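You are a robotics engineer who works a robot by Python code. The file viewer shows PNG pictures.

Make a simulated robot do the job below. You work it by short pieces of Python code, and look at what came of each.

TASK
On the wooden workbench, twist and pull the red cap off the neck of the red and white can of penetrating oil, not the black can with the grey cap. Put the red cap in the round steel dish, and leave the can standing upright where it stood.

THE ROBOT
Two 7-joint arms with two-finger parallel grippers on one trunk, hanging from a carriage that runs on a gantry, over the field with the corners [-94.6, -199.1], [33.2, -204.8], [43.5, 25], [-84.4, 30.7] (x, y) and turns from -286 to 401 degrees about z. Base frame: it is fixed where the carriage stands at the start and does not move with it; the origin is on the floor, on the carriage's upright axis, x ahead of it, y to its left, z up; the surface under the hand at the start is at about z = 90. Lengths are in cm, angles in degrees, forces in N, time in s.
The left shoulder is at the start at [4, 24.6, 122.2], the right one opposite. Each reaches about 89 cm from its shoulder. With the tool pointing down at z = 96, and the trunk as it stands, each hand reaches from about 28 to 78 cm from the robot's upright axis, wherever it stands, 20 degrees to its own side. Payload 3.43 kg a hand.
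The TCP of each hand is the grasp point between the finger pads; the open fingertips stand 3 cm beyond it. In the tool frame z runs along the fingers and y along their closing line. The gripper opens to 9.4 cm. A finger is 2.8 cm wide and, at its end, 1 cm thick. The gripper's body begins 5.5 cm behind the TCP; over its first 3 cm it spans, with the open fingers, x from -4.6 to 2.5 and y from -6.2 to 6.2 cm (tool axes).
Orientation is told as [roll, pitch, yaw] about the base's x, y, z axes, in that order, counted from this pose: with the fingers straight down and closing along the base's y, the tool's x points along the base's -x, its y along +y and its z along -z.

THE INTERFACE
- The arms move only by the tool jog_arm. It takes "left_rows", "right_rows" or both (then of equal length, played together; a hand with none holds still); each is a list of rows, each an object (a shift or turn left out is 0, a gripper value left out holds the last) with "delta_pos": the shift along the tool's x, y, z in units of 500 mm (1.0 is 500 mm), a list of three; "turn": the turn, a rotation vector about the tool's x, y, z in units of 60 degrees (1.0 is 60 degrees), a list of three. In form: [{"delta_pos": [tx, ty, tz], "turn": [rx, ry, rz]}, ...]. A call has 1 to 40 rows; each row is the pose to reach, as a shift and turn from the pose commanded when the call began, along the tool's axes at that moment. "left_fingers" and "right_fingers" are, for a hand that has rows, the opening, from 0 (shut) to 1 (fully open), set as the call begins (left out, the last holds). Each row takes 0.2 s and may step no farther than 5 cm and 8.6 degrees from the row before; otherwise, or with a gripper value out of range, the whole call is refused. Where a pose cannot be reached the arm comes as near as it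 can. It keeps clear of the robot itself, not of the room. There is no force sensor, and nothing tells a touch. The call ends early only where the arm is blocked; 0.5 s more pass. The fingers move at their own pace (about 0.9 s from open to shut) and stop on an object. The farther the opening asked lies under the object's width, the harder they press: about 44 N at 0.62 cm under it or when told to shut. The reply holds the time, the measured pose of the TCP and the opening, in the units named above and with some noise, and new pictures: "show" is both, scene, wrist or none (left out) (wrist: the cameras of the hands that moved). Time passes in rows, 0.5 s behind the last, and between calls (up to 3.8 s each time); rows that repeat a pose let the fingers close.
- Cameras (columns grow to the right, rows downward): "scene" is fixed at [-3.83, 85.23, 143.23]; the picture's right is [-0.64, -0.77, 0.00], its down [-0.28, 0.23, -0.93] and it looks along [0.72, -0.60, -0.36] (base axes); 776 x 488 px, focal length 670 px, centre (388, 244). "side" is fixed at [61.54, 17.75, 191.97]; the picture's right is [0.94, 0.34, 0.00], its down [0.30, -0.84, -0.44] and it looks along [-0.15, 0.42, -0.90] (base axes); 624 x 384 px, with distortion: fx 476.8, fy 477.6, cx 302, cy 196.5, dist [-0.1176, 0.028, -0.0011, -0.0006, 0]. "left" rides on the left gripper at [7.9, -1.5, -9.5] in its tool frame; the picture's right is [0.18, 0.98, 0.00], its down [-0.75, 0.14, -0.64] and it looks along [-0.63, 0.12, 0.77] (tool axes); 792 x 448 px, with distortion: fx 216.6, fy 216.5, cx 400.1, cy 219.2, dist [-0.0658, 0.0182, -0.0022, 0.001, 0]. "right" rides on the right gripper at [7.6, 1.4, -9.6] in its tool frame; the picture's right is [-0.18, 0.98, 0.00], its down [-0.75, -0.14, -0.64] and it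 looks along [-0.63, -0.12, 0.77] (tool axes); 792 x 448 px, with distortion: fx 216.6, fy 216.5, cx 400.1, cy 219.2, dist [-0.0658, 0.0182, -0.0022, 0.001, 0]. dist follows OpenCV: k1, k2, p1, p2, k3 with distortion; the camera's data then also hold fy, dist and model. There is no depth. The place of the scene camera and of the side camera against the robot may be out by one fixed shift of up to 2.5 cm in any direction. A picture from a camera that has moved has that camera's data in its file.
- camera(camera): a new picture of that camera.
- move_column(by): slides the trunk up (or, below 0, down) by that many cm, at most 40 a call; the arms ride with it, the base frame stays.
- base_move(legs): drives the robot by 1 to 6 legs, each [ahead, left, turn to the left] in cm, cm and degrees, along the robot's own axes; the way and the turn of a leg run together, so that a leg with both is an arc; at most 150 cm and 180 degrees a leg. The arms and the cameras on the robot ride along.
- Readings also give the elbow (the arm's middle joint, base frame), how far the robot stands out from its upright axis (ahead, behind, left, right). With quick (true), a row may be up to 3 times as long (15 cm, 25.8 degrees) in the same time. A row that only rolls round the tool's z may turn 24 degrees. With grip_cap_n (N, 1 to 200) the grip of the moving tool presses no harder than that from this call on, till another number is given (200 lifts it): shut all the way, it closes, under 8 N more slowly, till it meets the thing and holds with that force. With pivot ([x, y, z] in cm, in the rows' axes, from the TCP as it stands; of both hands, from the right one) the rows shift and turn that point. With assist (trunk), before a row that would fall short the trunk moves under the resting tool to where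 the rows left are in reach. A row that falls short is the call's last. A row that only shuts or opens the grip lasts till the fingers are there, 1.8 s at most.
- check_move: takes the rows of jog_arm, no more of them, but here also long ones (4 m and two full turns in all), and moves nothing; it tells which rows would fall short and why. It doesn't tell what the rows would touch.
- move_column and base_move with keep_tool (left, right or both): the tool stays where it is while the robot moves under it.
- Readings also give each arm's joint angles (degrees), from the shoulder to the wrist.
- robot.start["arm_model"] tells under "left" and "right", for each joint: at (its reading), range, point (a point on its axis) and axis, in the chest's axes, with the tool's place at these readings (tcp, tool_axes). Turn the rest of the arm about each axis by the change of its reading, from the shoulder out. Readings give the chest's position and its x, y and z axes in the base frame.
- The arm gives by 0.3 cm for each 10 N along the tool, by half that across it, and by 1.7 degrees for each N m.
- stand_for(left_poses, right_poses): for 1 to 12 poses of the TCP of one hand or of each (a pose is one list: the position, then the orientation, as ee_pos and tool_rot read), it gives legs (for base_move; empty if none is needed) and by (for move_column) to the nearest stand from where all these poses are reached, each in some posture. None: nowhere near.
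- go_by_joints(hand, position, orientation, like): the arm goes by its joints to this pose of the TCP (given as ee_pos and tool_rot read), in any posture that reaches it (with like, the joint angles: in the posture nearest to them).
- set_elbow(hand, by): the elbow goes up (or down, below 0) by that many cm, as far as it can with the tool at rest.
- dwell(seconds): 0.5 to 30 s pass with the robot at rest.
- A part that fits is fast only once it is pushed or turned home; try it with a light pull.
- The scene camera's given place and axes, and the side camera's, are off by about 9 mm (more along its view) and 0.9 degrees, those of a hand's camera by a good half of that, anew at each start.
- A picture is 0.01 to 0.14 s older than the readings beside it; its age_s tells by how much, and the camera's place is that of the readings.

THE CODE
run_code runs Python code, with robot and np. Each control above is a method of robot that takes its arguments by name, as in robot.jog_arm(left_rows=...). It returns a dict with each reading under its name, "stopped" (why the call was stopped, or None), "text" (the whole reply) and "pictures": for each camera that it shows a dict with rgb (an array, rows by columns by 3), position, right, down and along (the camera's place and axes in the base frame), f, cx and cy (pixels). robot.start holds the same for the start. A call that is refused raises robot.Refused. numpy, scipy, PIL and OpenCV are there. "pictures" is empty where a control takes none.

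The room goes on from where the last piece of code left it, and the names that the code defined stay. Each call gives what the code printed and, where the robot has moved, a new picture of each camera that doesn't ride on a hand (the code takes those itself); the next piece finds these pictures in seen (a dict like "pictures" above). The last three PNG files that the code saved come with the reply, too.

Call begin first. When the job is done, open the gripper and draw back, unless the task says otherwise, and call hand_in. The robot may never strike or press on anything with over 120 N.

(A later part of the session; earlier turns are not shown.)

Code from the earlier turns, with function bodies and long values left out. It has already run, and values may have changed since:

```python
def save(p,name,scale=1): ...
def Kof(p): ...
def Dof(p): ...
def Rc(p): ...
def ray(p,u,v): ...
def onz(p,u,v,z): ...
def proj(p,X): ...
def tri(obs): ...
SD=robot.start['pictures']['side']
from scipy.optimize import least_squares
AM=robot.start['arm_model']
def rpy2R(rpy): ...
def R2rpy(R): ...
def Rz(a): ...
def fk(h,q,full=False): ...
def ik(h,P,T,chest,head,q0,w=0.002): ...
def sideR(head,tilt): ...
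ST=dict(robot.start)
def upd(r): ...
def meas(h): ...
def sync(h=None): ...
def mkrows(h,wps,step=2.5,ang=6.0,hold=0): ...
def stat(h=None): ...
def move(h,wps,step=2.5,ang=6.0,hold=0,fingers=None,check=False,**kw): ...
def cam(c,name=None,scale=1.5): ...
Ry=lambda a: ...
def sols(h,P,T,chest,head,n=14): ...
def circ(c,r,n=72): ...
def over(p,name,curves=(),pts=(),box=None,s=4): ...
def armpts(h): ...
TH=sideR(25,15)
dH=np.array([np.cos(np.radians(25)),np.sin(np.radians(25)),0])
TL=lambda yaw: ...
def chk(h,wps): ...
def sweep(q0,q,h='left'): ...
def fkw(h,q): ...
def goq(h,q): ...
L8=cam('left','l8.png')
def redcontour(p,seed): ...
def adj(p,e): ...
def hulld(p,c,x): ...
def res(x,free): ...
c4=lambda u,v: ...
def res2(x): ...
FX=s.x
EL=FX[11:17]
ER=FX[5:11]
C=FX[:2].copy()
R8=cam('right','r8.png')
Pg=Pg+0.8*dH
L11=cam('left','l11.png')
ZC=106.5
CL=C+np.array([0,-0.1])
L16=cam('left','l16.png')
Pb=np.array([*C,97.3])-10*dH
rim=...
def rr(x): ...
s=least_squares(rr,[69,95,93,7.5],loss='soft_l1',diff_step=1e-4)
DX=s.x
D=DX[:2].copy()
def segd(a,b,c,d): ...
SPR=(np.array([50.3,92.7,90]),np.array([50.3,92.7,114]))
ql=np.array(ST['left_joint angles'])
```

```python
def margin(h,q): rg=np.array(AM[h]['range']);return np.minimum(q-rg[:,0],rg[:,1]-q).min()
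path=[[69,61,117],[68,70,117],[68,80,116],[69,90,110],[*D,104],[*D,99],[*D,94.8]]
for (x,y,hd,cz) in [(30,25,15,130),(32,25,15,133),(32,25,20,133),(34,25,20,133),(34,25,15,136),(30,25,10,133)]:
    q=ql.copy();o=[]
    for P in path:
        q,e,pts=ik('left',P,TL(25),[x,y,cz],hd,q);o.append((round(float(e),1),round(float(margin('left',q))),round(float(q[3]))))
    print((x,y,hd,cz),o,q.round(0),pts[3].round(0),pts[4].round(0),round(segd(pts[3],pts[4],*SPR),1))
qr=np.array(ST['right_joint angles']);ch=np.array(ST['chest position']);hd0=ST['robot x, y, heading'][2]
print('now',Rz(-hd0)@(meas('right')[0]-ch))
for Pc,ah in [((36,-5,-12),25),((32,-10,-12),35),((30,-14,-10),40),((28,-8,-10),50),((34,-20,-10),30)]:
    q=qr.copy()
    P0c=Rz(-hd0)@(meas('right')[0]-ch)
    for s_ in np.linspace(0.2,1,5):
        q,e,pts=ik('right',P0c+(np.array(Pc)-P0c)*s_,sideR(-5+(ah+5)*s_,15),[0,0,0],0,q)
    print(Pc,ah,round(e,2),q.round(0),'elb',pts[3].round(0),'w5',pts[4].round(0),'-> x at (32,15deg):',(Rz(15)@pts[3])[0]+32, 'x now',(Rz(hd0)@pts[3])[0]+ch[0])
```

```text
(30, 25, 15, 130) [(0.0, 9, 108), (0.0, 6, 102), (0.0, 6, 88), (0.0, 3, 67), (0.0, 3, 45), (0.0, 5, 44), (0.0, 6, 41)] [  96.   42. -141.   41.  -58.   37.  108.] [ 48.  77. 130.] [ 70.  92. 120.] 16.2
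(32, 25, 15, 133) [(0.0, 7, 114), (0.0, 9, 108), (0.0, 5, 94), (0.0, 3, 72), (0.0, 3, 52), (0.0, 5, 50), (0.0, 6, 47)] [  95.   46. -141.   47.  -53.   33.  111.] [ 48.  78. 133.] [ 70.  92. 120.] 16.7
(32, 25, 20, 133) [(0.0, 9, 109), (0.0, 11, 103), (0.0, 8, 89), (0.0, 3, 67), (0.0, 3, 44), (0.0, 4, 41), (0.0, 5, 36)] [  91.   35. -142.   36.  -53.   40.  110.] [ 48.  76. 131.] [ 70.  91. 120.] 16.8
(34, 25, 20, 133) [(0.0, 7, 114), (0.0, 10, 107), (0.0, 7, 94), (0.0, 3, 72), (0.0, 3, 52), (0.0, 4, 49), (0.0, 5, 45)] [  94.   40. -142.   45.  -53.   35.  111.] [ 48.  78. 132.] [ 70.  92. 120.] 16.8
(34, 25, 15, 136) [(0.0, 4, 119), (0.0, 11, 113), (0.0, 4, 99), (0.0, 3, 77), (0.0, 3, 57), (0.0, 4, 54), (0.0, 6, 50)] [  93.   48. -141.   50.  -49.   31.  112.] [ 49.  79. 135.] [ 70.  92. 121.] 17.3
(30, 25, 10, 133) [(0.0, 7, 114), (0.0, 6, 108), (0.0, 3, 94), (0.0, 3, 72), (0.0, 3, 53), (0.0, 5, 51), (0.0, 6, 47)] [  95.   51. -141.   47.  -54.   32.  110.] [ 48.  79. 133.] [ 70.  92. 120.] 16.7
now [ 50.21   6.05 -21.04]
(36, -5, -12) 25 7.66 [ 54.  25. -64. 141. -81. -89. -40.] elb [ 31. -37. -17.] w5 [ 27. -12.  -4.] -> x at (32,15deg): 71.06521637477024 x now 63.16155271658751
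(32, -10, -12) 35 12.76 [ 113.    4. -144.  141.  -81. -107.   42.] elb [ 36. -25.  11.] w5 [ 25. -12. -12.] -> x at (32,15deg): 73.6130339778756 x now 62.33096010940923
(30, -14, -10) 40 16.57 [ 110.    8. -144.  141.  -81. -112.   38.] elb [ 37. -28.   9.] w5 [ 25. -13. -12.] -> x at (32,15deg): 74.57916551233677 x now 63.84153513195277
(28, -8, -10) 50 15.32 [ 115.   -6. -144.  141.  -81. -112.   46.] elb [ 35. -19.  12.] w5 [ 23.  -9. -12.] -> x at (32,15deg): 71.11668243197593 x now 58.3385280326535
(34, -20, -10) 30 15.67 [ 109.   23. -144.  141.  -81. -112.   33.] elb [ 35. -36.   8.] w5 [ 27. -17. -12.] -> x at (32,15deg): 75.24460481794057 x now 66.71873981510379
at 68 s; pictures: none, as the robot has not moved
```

```python
wl=[([62,65,121],TL(22)),([46,72,124],TL(20))]
chk('left',wl);r=move('left',wl,step=2.0)
wr=[([56,50,118],sideR(30,15))]
chk('right',wr);r=move('right',wr,step=2.0)
r=upd(robot.base_move(legs=[[0,0,-15]]));sync();stat();print(ST['robot x, y, heading'],r['stopped'])
x,y,hd0=ST['robot x, y, heading'];ch=np.array(ST['chest position']);qr=np.array(ST['right_joint angles'])
Pt=Rz(hd0)@np.array([29,-20,0])+ch+[0,0,-12]
q,e,pts=ik('right',Pt,TL(hd0-170),ch,hd0,np.array([140,20,-120,115,-65,50,-30.]));print(Pt,q,e)
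for s_ in np.linspace(0,1,9):
    P_,T_,p_=fkw('right',qr+(q-qr)*s_);print(P_.round(0),'cam',(P_+T_@[8.4,1.5,-10.5]).round(0),'elb',p_[3].round(0),'w5',p_[4].round(0))
```

```text
every row is in reach
left [46.21, 71.94, 123.95] [0.2, 0.1, 19.9] w 6.58 q [143.7, 35.1, -132.3, 101.7, -76.2, 39.4, 134.6] elb [16.54, 72.73, 152.47]
every row is in reach
right [56.14, 49.79, 117.96] [-0.6, 75.2, -150.4] w 9.37 q [69.5, 18.9, -84.9, 128.4, -11.9, -109.8, -83.4] elb [64.87, 14.37, 118.63]
left [57.51, 63.12, 123.85] [-0.1, 0.0, 5.1] w 6.58 q [143.8, 35.4, -132.1, 101.9, -76.1, 39.3, 134.8] elb [28.77, 71.69, 152.13]
right [61.29, 38.94, 118.08] [-0.7, 75.2, -165.4] w 9.37 q [69.5, 18.9, -85.0, 128.4, -12.0, -109.7, -83.2] elb [60.72, 2.61, 118.57]
[18.43, 25.16, 15.4] None
[ 51.49  13.19 118.  ] [ 132.     48.3  -102.04  141.    -81.     34.37   -7.73] 1.7693367921531231
[ 61.  39. 118.] cam [ 54.  35. 129.] elb [ 61.   3. 119.] w5 [ 48.  28. 123.]
[ 61.  42. 120.] cam [ 54.  36. 130.] elb [ 62.   1. 123.] w5 [ 50.  26. 125.]
[ 60.  44. 121.] cam [ 55.  37. 131.] elb [ 62.  -1. 127.] w5 [ 51.  25. 128.]
[ 59.  43. 120.] cam [ 56.  36. 131.] elb [ 62.  -3. 132.] w5 [ 51.  23. 131.]
[ 58.  40. 118.] cam [ 57.  35. 130.] elb [ 61.  -6. 135.] w5 [ 52.  21. 134.]
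[ 57.  35. 116.] cam [ 59.  33. 129.] elb [ 60.  -8. 139.] w5 [ 52.  19. 136.]
[ 57.  28. 115.] cam [ 61.  29. 128.] elb [ 58. -10. 142.] w5 [ 51.  17. 139.]
[ 55.  21. 116.] cam [ 62.  23. 128.] elb [ 56. -13. 144.] w5 [ 50.  15. 142.]
[ 53.  14. 118.] cam [ 61.  16. 129.] elb [ 53. -15. 146.] w5 [ 49.  13. 144.]
at 74 s; pictures: scene, side
```

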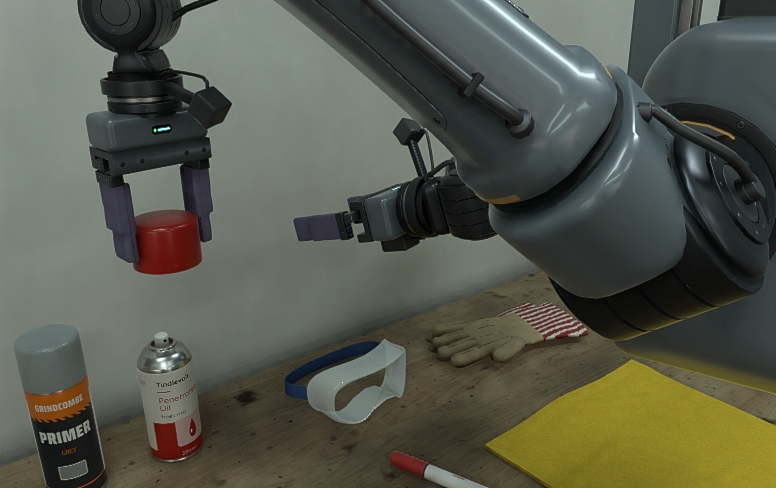

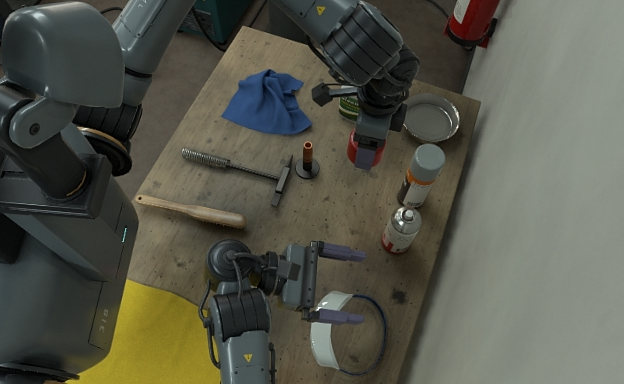

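```python
for Pc,yw in [((30,0,-2),-80),((28,-3,0),-80),((32,3,0),-80),((30,-5,0),-70)]:
    Pt=Rz(hd0)@np.array([Pc[0],Pc[1],0])+ch+[0,0,Pc[2]]
    q,e,pts=ik('right',Pt,TL(hd0+yw),ch,hd0,np.array([155,5,-118,110,-55,55,-100.]));print(Pt,q.round(0),round(e,2),'elb',pts[3].round(0),'w5',pts[4].round(0))
    A=[]
    for s_ in np.linspace(0,1,11):
        P_,T_,p_=fkw('right',qr+(q-qr)*s_);A.append([P_,P_+T_@[8.4,1.5,-10.5],p_[3],p_[4]])
    A=np.array(A);print('  max x',A[:,:,0].max(0),'max y',A[:,:,1].max(0),'min z',A[:,:,2].min(0),'end cam',A[-1,1],sweep(qr,q,'right'))
```

```text
[ 47.14  32.74 128.  ] [ 153.   13. -107.  119.  -53.   52.  -75.] 0.0 elb [ 45.   2. 160.] w5 [ 42.  29. 152.]
  max x [61.31 54.   62.53 49.39] max y [52.58 47.04  4.22 29.85] min z [117.91 128.71 118.67 122.93] end cam [ 44.9   40.97 138.5 ] {'dip': np.float64(0.0), 'minz': np.float64(117.9), 'dev': np.float64(16.7), 'cam': np.float64(98.4)}
[ 46.01  29.31 130.  ] [ 157.   19. -106.  124.  -54.   56.  -76.] 0.0 elb [ 44.  -2. 160.] w5 [ 41.  25. 153.]
  max x [61.31 54.   62.59 49.57] max y [51.42 45.32  3.09 28.4 ] min z [117.91 128.71 118.67 122.93] end cam [ 43.76  37.54 140.5 ] {'dip': np.float64(0.0), 'minz': np.float64(117.9), 'dev': np.float64(16.4), 'cam': np.float64(101.2)}
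[ 48.27  36.16 130.  ] [ 153.    8. -107.  110.  -56.   56.  -79.] 0.0 elb [ 45.   5. 160.] w5 [ 43.  32. 153.]
  max x [61.31 54.   62.5  49.81] max y [54.04 49.41  5.87 32.6 ] min z [117.91 128.71 118.67 122.93] end cam [ 46.03  44.39 140.5 ] {'dip': np.float64(0.0), 'minz': np.float64(117.9), 'dev': np.float64(16.7), 'cam': np.float64(95.5)}
[ 48.47  27.92 130.  ] [ 159.   21. -111.  123.  -54.   56.  -91.] 0.0 elb [ 43.  -3. 160.] w5 [ 43.  24. 153.]
  max x [61.31 54.   62.6  49.91] max y [50.87 45.08  2.93 28.26] min z [117.91 128.71 118.67 122.93] end cam [ 44.83  35.63 140.5 ] {'dip': np.float64(0.0), 'minz': np.float64(117.9), 'dev': np.float64(15.4), 'cam': np.float64(101.9)}
at 74 s; pictures: none, as the robot has not moved
```

```python
wl=[([52,75,123],TL(15))]
chk('left',wl);r=move('left',wl,step=2.0)
Pt=Rz(hd0)@np.array([29,-5,0])+ch+[0,0,-1]
q,e,pts=ik('right',Pt,TL(hd0-75),ch,hd0,np.array([155,5,-118,110,-55,55,-100.]));print(q,e)
ok=goq('right',q)
if not ok:
    ok=goq('right',qr+(q-qr)*0.5)
    if ok: ok=goq('right',q)
print(armpts('right')[3:],ST['stands out']);stat('left')
```

```text
every row is in reach
left [51.92, 75.06, 123.06] [0.0, 0.0, 15.0] w 6.58 q [150.2, 48.8, -142.1, 100.4, -83.4, 34.3, 125.7] elb [22.47, 76.51, 149.18]
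[ 157.96   21.46 -109.37  125.91  -53.31   54.42  -82.93] 0.0004510935093487595
right [47.51, 27.65, 129.02] [0.0, 0.3, -59.4] w 9.37 q [156.2, 22.1, -107.8, 125.9, -55.7, 53.8, -83.8] elb [44.6, -3.71, 159.24]
[[ 44.74  -3.76 159.38]
 [ 42.59  23.8  152.53]
 [ 47.65  27.57 147.9 ]
 [ 47.64  27.57 142.4 ]
 [ 47.62  27.59 128.9 ]] [51.3, 9.4, 57.3, 41.7]
left [51.92, 75.05, 123.05] [0.1, 0.0, 15.0] w 6.58 q [150.1, 48.7, -142.1, 100.4, -83.3, 34.3, 125.8] elb [22.4, 76.68, 149.37]
at 80 s; pictures: scene, side
```

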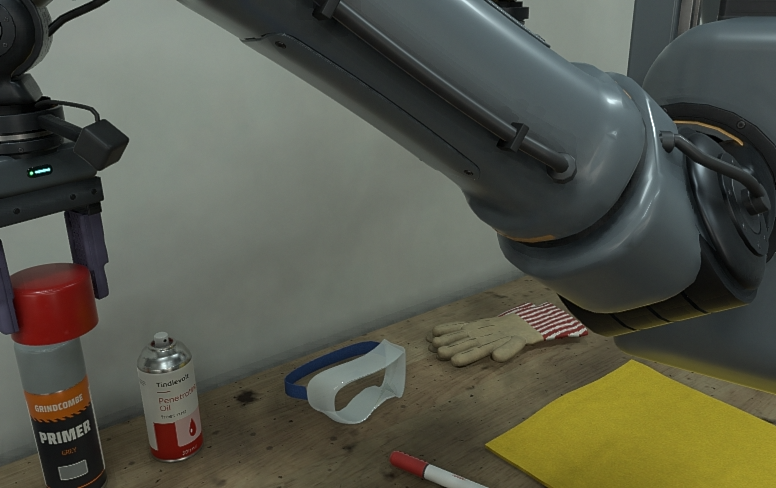

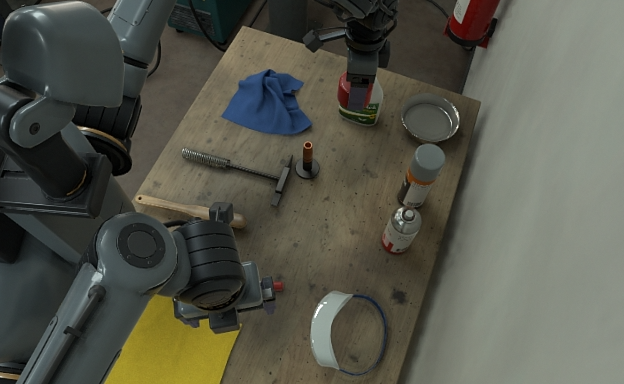

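```python
r=upd(robot.move_column(by=3));print(r['stopped'])
r=upd(robot.base_move(legs=[[0,0,3],[13.2,-4.6,0]]));sync();stat();print(ST['robot x, y, heading'],ST['chest position'],r['stopped'])
wl=[([67,80,118],TL(20)),([69,90,112],TL(25)),([*D,105],TL(25)),([*D,99],TL(25)),([*D,94.6],TL(25))]
chk('left',wl)
L17=cam('left','l17.png')
```

```text
None
left [63.26, 76.57, 126.03] [0.1, 0.0, 18.2] w 6.58 q [150.9, 48.3, -143.2, 100.6, -82.6, 34.8, 125.9] elb [33.84, 76.58, 152.53]
right [61.46, 29.12, 131.94] [0.0, 0.2, -56.2] w 9.37 q [156.3, 22.2, -107.7, 125.8, -55.6, 54.0, -83.8] elb [60.05, -2.56, 162.17]
[32.32, 24.87, 18.5] [32.27, 24.7, 132.92] None
every row is in reach
at 83 s; pictures: scene, side, l17.png
```

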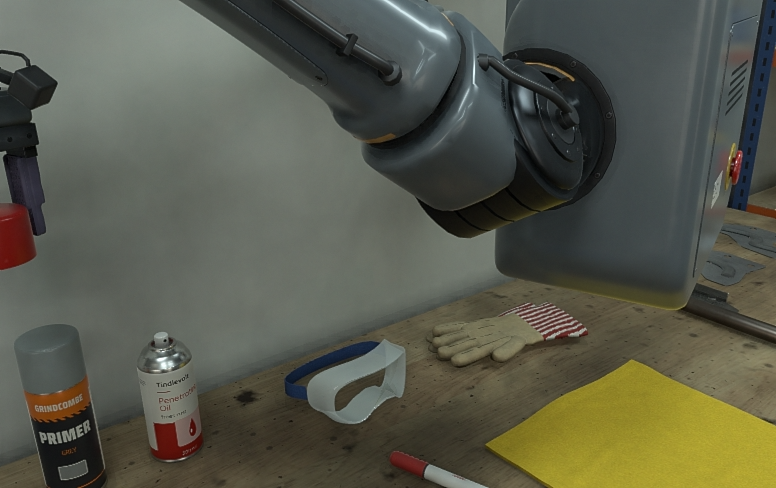

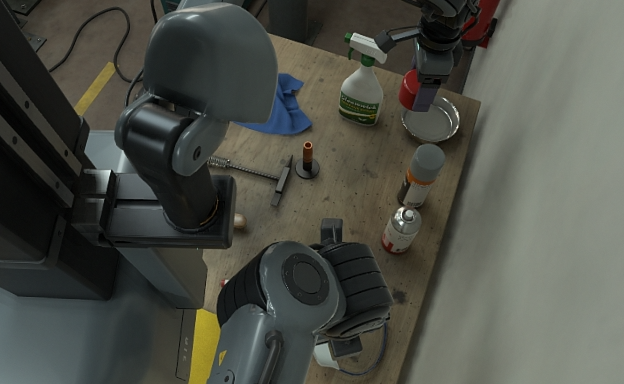

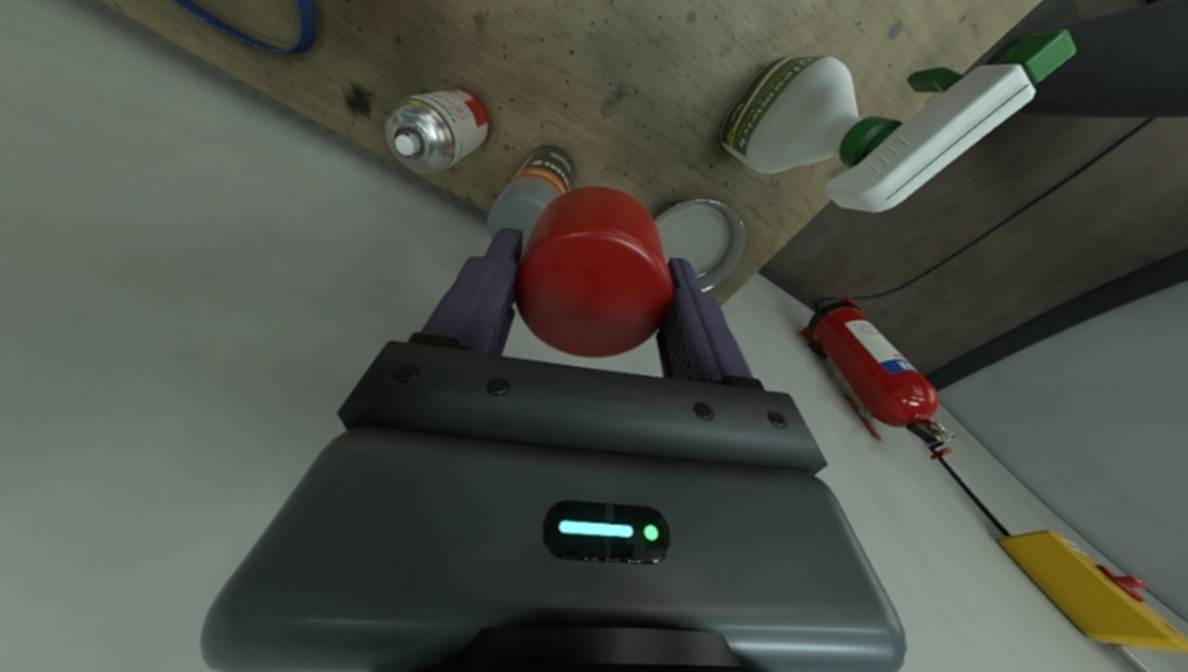

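```python
wl=[([67.5,80,119],TL(35)),([69,90,113],TL(40)),([*D,106],TL(40))]
chk('left',wl+[([*D,99],TL(40)),([*D,94.6],TL(40))])
r=move('left',wl,step=1.5);print(armpts('left')[3:],ST['chest position'])
L18=cam('left','l18.png')
over(adj(L18,EL),'d.png',[circ(DX[:3],DX[3]),circ([*D,90.3],6),circ([*D,90.3],3.13)],box=(250,40,560,300),s=3.5)
```

```text
every row is in reach
left [69.26, 96.31, 105.96] [-0.1, -0.2, 39.7] w 6.58 q [103.6, 42.0, -134.7, 43.0, -71.7, 32.5, 113.5] elb [46.68, 77.57, 137.23]
[[ 46.7   77.58 137.27]
 [ 70.48  92.18 131.54]
 [ 69.33  96.22 124.94]
 [ 69.34  96.23 119.44]
 [ 69.39  96.23 105.94]] [32.34, 24.64, 133.13]
at 88 s; pictures: scene, side, l18.png, d.png
```

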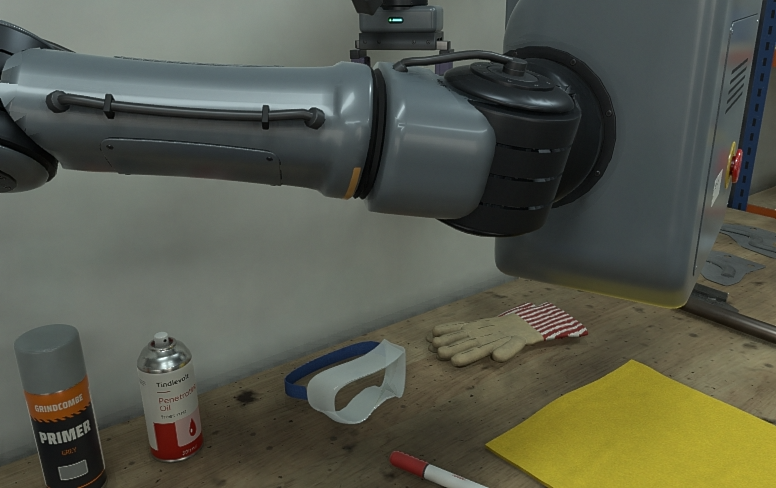

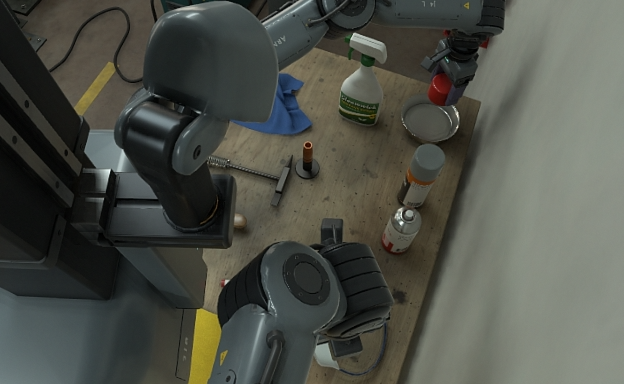

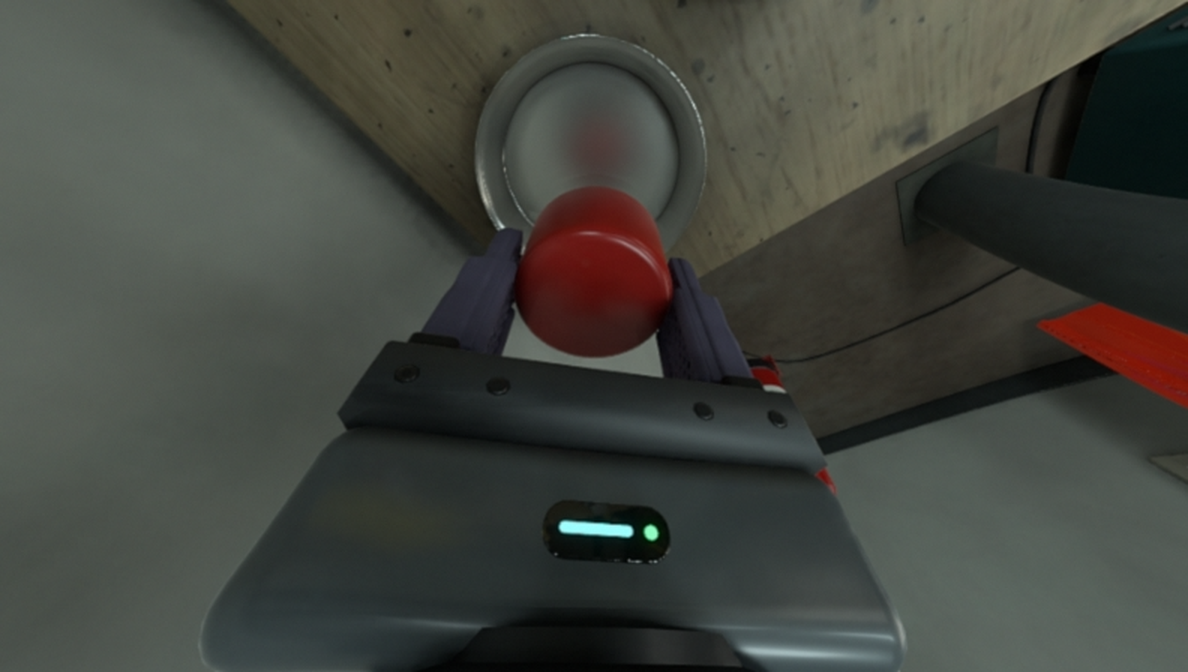

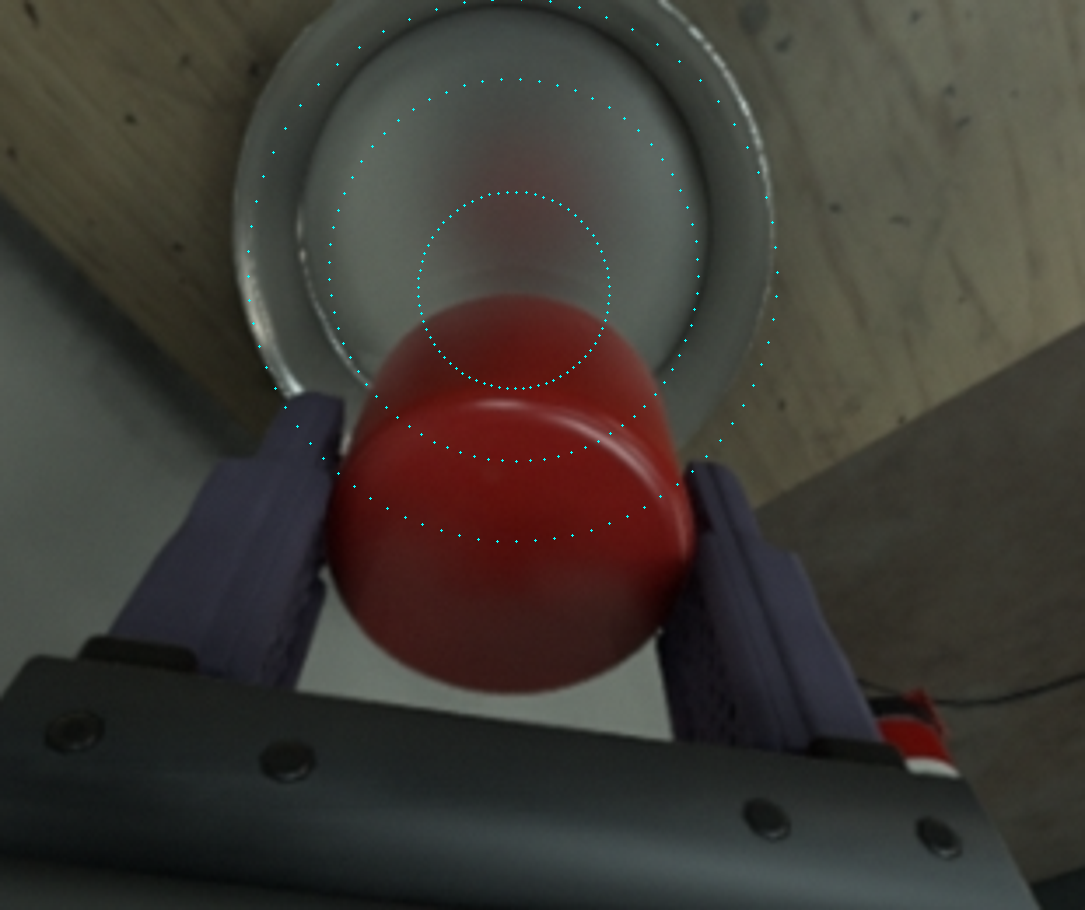

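```python
rim2=rim+[(adj(L18,EL),np.array([(474,150),(485,103),(520,57),(585,34),(640,46),(685,87),(707,150),(696,205),(480,200)])/1.5)]*2+[(adj(L17,EL),np.array([(700,199),(730,208),(746,240),(735,272),(668,207)])/1.5)]
def fitc(obs,x0):
    def rr(x):
        out=[]
        for p,uv in obs:
            cu=proj(p,circ([x[0],x[1],x[2]],x[3],1440))
            out+= [np.min(np.linalg.norm(cu-a,axis=1)) for a in uv]
        return np.array(out)
    s=least_squares(rr,x0,loss='soft_l1',diff_step=1e-4);print(s.x,s.fun.mean());return s.x
DX=fitc(rim2,[68,95,93.3,7.6]);D=DX[:2].copy()
r=move('left',[([*D,99],TL(40))],step=1.2);print(armpts('left')[3:])
L19=cam('left','l19.png');pa=adj(L19,EL);P_,T_=meas('left')
c=redcontour(L19,P_+[0,0,-1])
s=least_squares(lambda x:hulld(pa,c,[x[0],x[1],FX[2],x[2],x[2]+FX[4]-FX[3]]),[*P_[:2],P_[2]-4.4],loss='soft_l1');print('cap rel tcp',s.x-P_,np.std(s.fun))
over(pa,'d.png',[circ(DX[:3],DX[3]),circ([*D,90.3],6.4)],box=(250,0,560,300),s=3.5)
```

```text
[68.83 95.11 93.62  7.57] 1.5531698528412203
left [68.79, 95.04, 98.89] [-0.1, -0.3, 39.7] w 6.58 q [96.3, 44.7, -129.5, 47.1, -65.5, 26.5, 117.9] elb [46.05, 78.3, 133.9]
[[ 45.79  78.43 133.98]
 [ 69.41  91.57 125.02]
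 [ 68.74  95.   118.02]
 [ 68.76  95.01 112.52]
 [ 68.84  95.03  99.02]]
cap rel tcp [ 0.45  1.29 -8.25] 6.326607826055843
at 90 s; pictures: scene, side, l19.png, d.png
```

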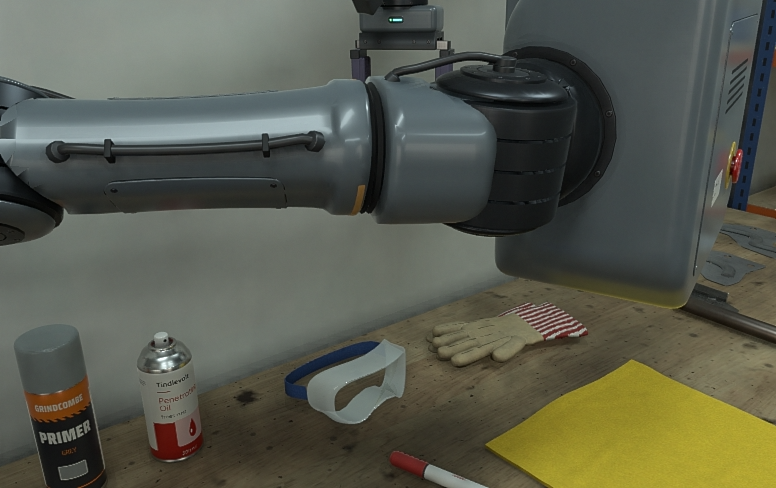

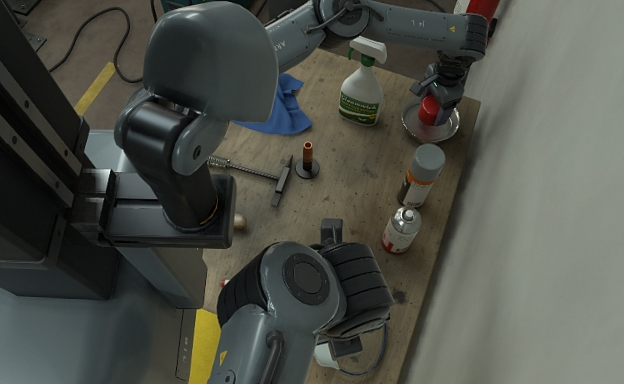

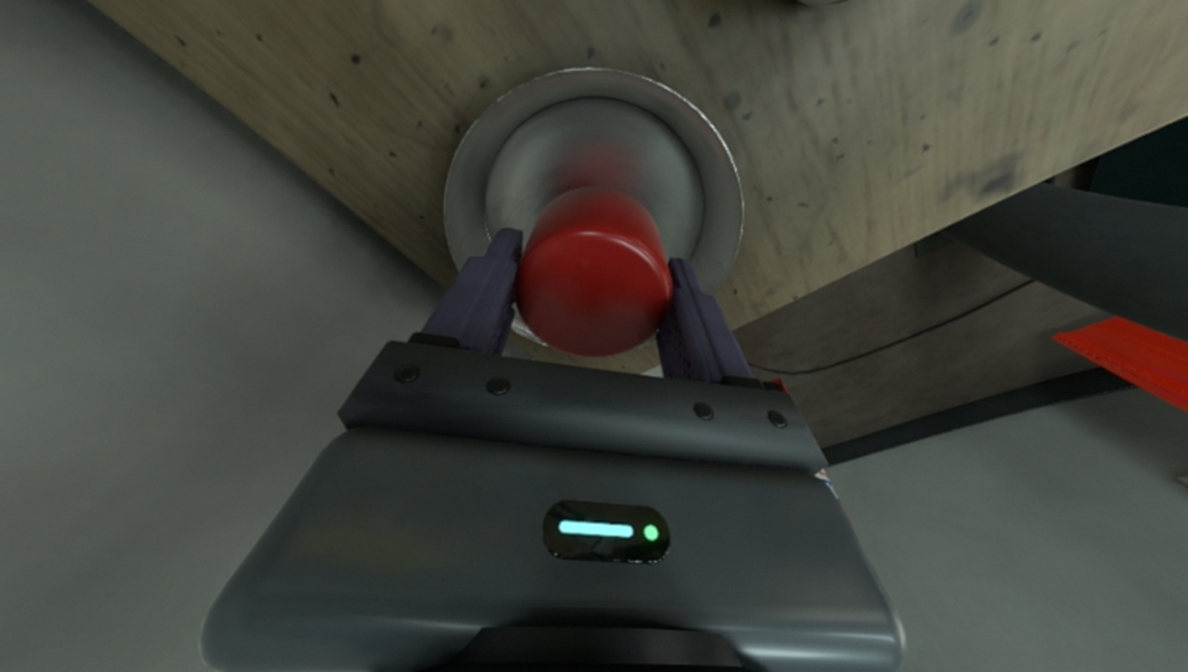

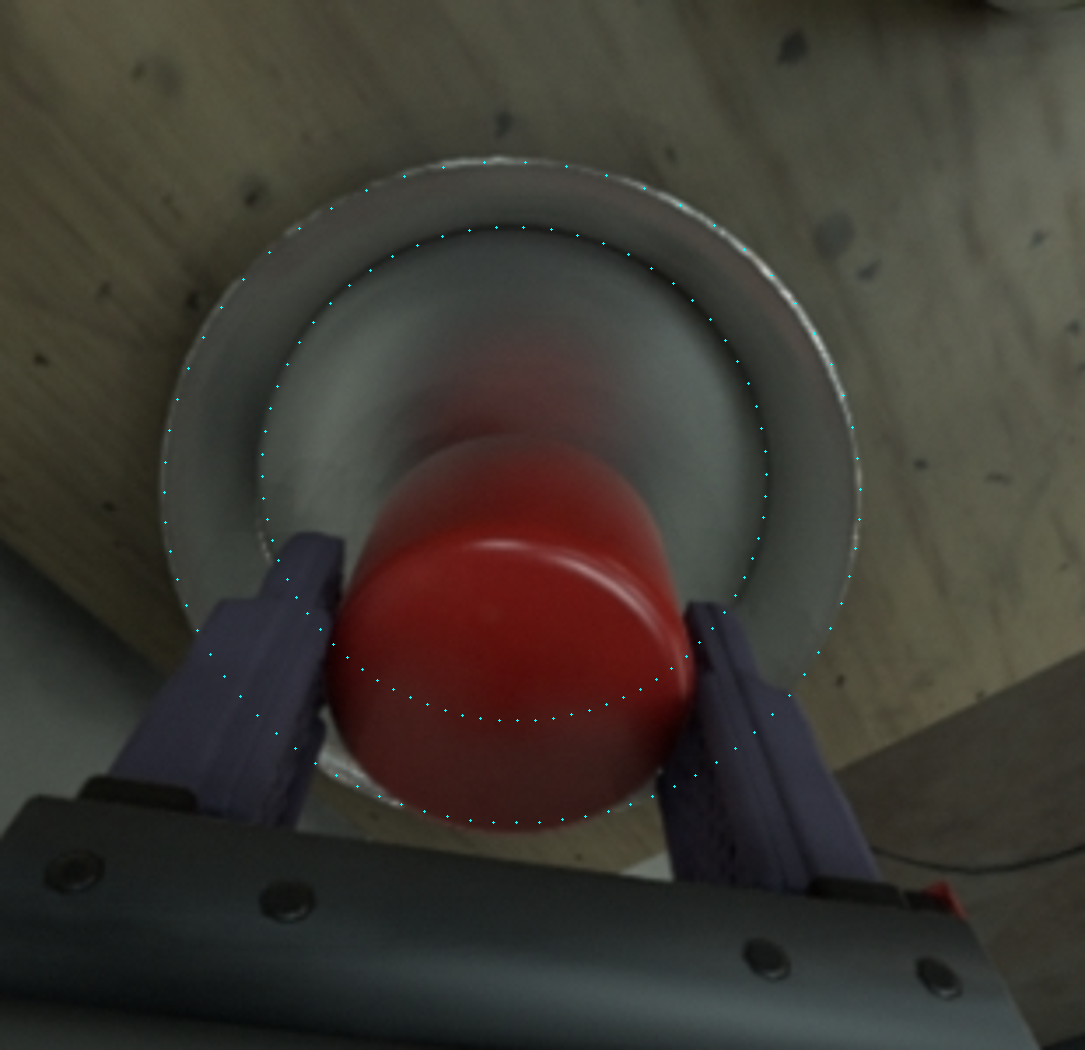

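```python
pa=adj(L16,EL);P16=np.array([69.02,60.81,115.9]);c=redcontour(L16,P16+[0,0,-1])
s=least_squares(lambda x:hulld(pa,c,[x[0],x[1],FX[2],x[2],x[2]+FX[4]-FX[3]]),[*P16[:2],P16[2]-4.4],loss='soft_l1');print('cap rel tcp',s.x-P16,np.std(s.fun))
A,B=adj(L18,EL),adj(L19,EL)
for a,b in [((408,33),(356,59)),((699,66),(732,100)),((507,51),(485,84)),((386,66),(335,99)),((831,70),(876,102))]:
    print(tri([(A,a[0]/1.5,a[1]/1.5),(B,b[0]/1.5,b[1]/1.5)]))
fl=[(A,np.array([(502,155),(520,100),(585,62),(650,88),(678,150),(668,200),(512,200)])/1.5),(B,np.array([(485,205),(510,135),(592,98),(670,125),(704,205),(695,245)])/1.5)]
fitc(fl,[*D,90.3,6.4])
r=move('left',[([*D,95.6],TL(40))],step=0.7,hold=1)
L20=cam('left','l20.png')
over(cam('side'),'sd.png',box=(370,40,490,160),s=8)
```

```text
cap rel tcp [-0.09 -0.03 -5.12] 2.911206911815959
(array([72.07, 82.1 , 90.58]), [0.04, 0.04])
(array([59.22, 95.04, 88.43]), [0.02, 0.02])
(array([68.06, 86.68, 91.5 ]), [0.03, 0.03])
(array([75.07, 81.63, 89.37]), [0.02, 0.02])
(array([ 49.34, 103.66,  81.3 ]), [0.19, 0.19])
[68.86 95.12 90.56  6.41] 0.3716198069445407
left [68.9, 95.1, 95.78] [-0.4, -0.3, 39.7] w 6.58 q [88.8, 43.3, -121.5, 40.5, -66.6, 23.6, 113.5] elb [46.43, 77.93, 130.64]
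at 91 s; pictures: scene, side, l20.png, sd.png
```

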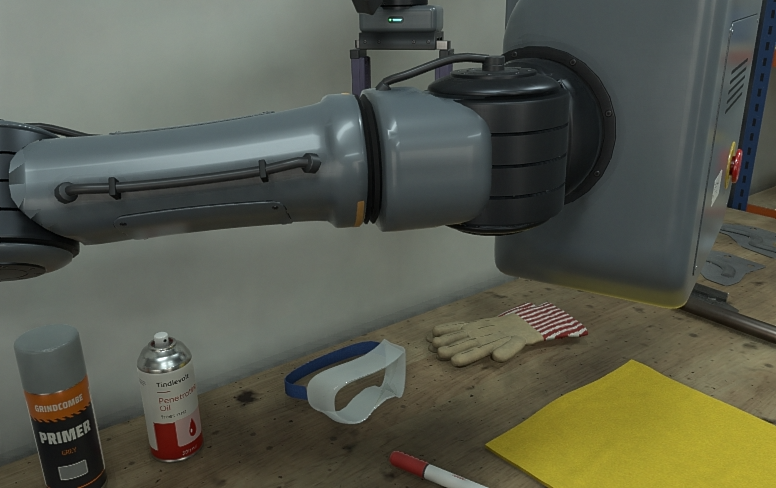

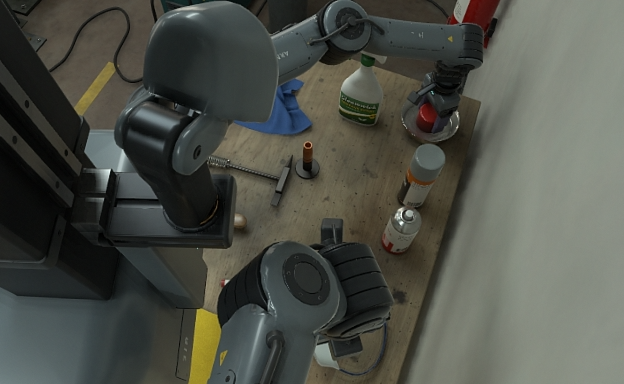

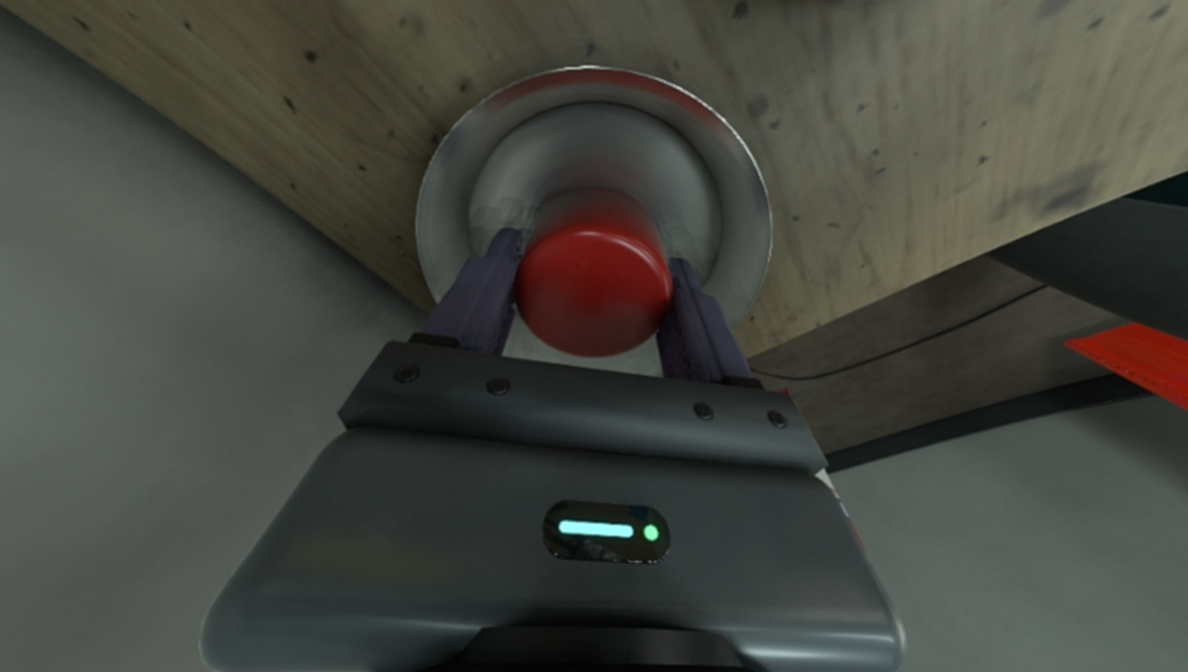

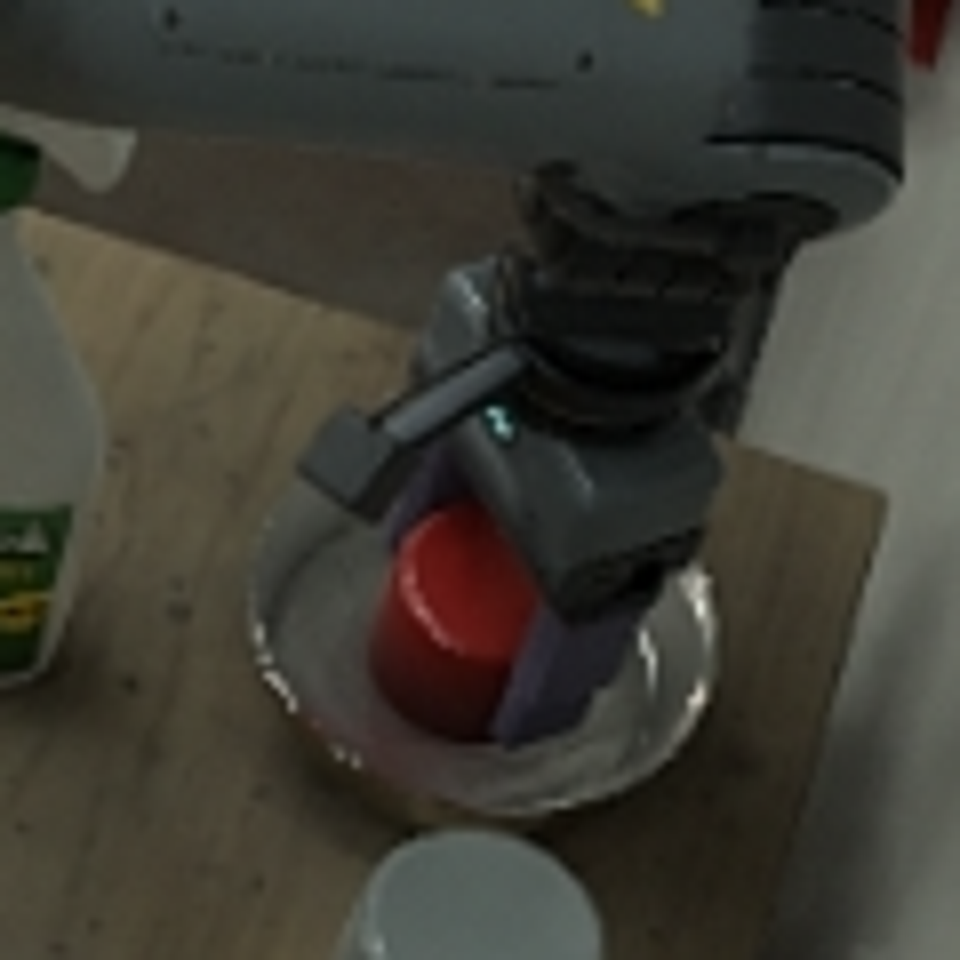

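```python
zprev=ST['left_ee_pos'][2]
for z in (95.35,95.1,94.85,94.6,94.35):
    r=move('left',[([*D,z],TL(40))],hold=1)
    zm=ST['left_ee_pos'][2];print('cmd',z,'meas',zm,'step',round(zprev-zm,2))
    if zprev-zm<0.1 and zm-z>0.25: break
    zprev=zm
ZP=z
L21=cam('left','l21.png')
```

```text
left [68.9, 95.12, 95.76] [-0.6, -0.1, 39.7] w 6.58 q [88.7, 43.3, -121.4, 40.3, -66.6, 23.9, 113.3] elb [46.56, 77.76, 130.71]
cmd 95.35 meas 95.76 step 0.02
at 92 s; pictures: scene, side, l21.png
```

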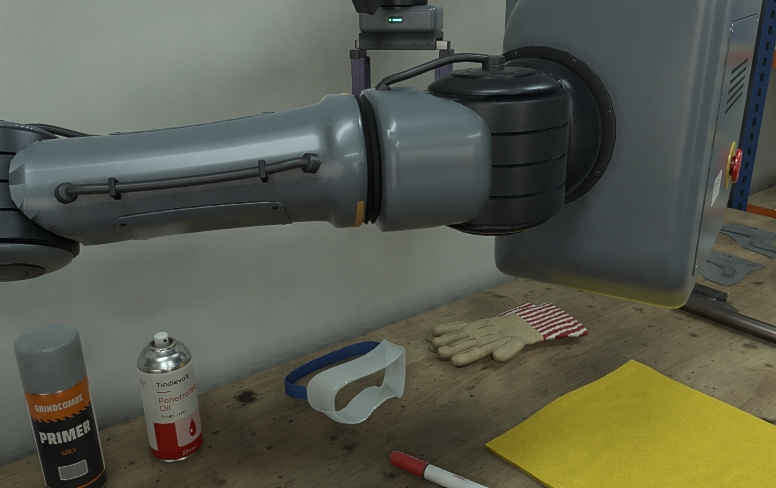

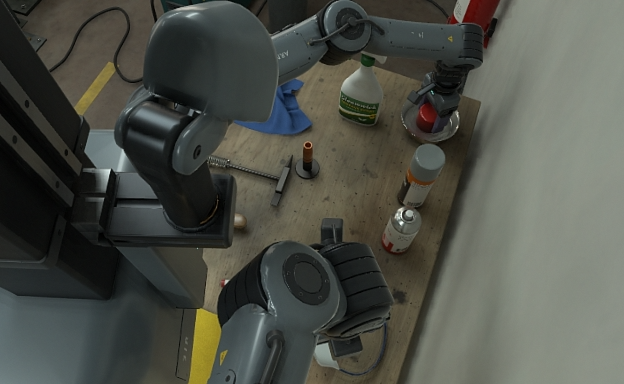

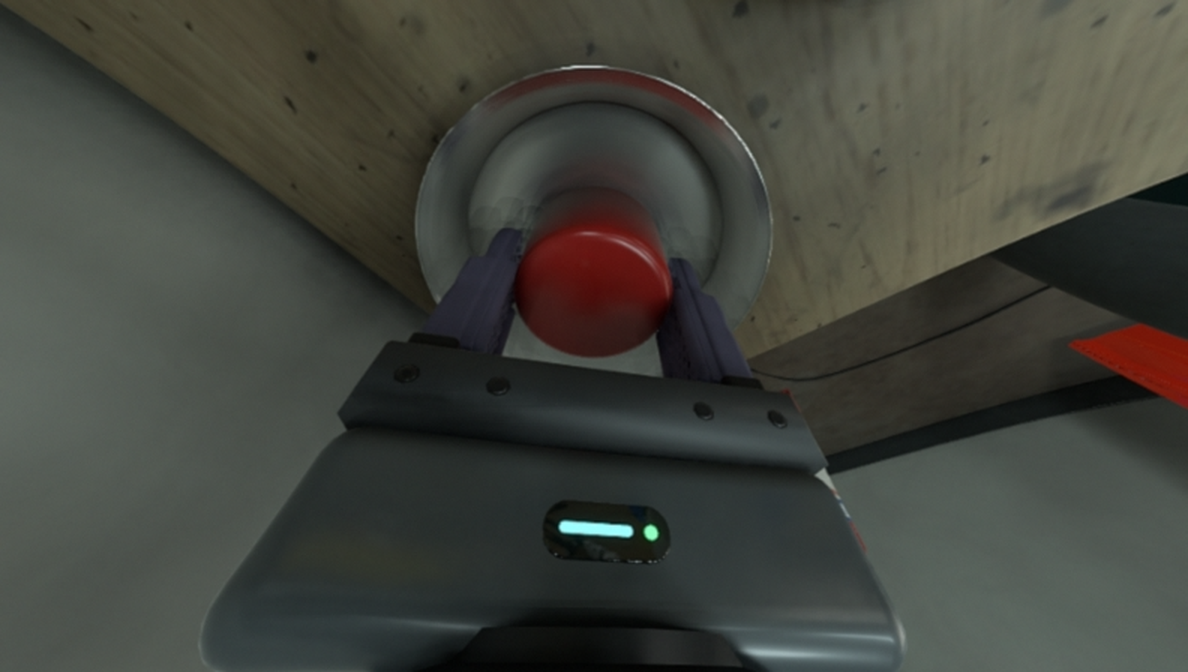

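```python
r=move('left',[([*D,95.7],TL(40))],hold=1)
r=move('left',[([*D,95.7],TL(40))],fingers=0.78,hold=3)
r=move('left',[([*D,95.7],TL(40))],fingers=0.88,hold=2)
L22=cam('left','l22.png')
r=move('left',[([*D,100],TL(40))],step=0.7)
r=move('left',[([*D,107],TL(40))],step=1.5,fingers=1.0)
L23=cam('left','l23.png')
over(cam('side'),'sd.png',box=(330,40,490,270),s=5)
```

```text
left [68.9, 95.08, 95.78] [-0.2, -0.4, 39.6] w 6.58 q [88.9, 43.6, -121.2, 41.1, -66.7, 23.0, 113.8] elb [46.51, 77.95, 131.01]
left [68.87, 95.25, 95.76] [-0.3, 0.2, 39.6] w 7.37 q [88.5, 42.6, -121.9, 39.2, -66.9, 24.5, 113.1] elb [47.08, 77.56, 130.82]
left [68.88, 95.25, 95.76] [-0.3, 0.2, 39.6] w 8.27 q [88.5, 42.6, -121.9, 39.2, -66.9, 24.5, 113.1] elb [47.08, 77.56, 130.82]
left [68.87, 95.04, 99.99] [-0.3, 0.2, 39.6] w 8.27 q [93.7, 44.6, -120.9, 42.7, -72.0, 22.6, 112.1] elb [46.03, 77.97, 132.87]
left [68.77, 94.98, 106.8] [-0.3, 0.2, 39.6] w 9.4 q [103.9, 45.7, -124.9, 46.9, -78.2, 24.3, 111.8] elb [44.72, 78.6, 136.93]
at 98 s; pictures: scene, side, l22.png, l23.png, sd.png
```

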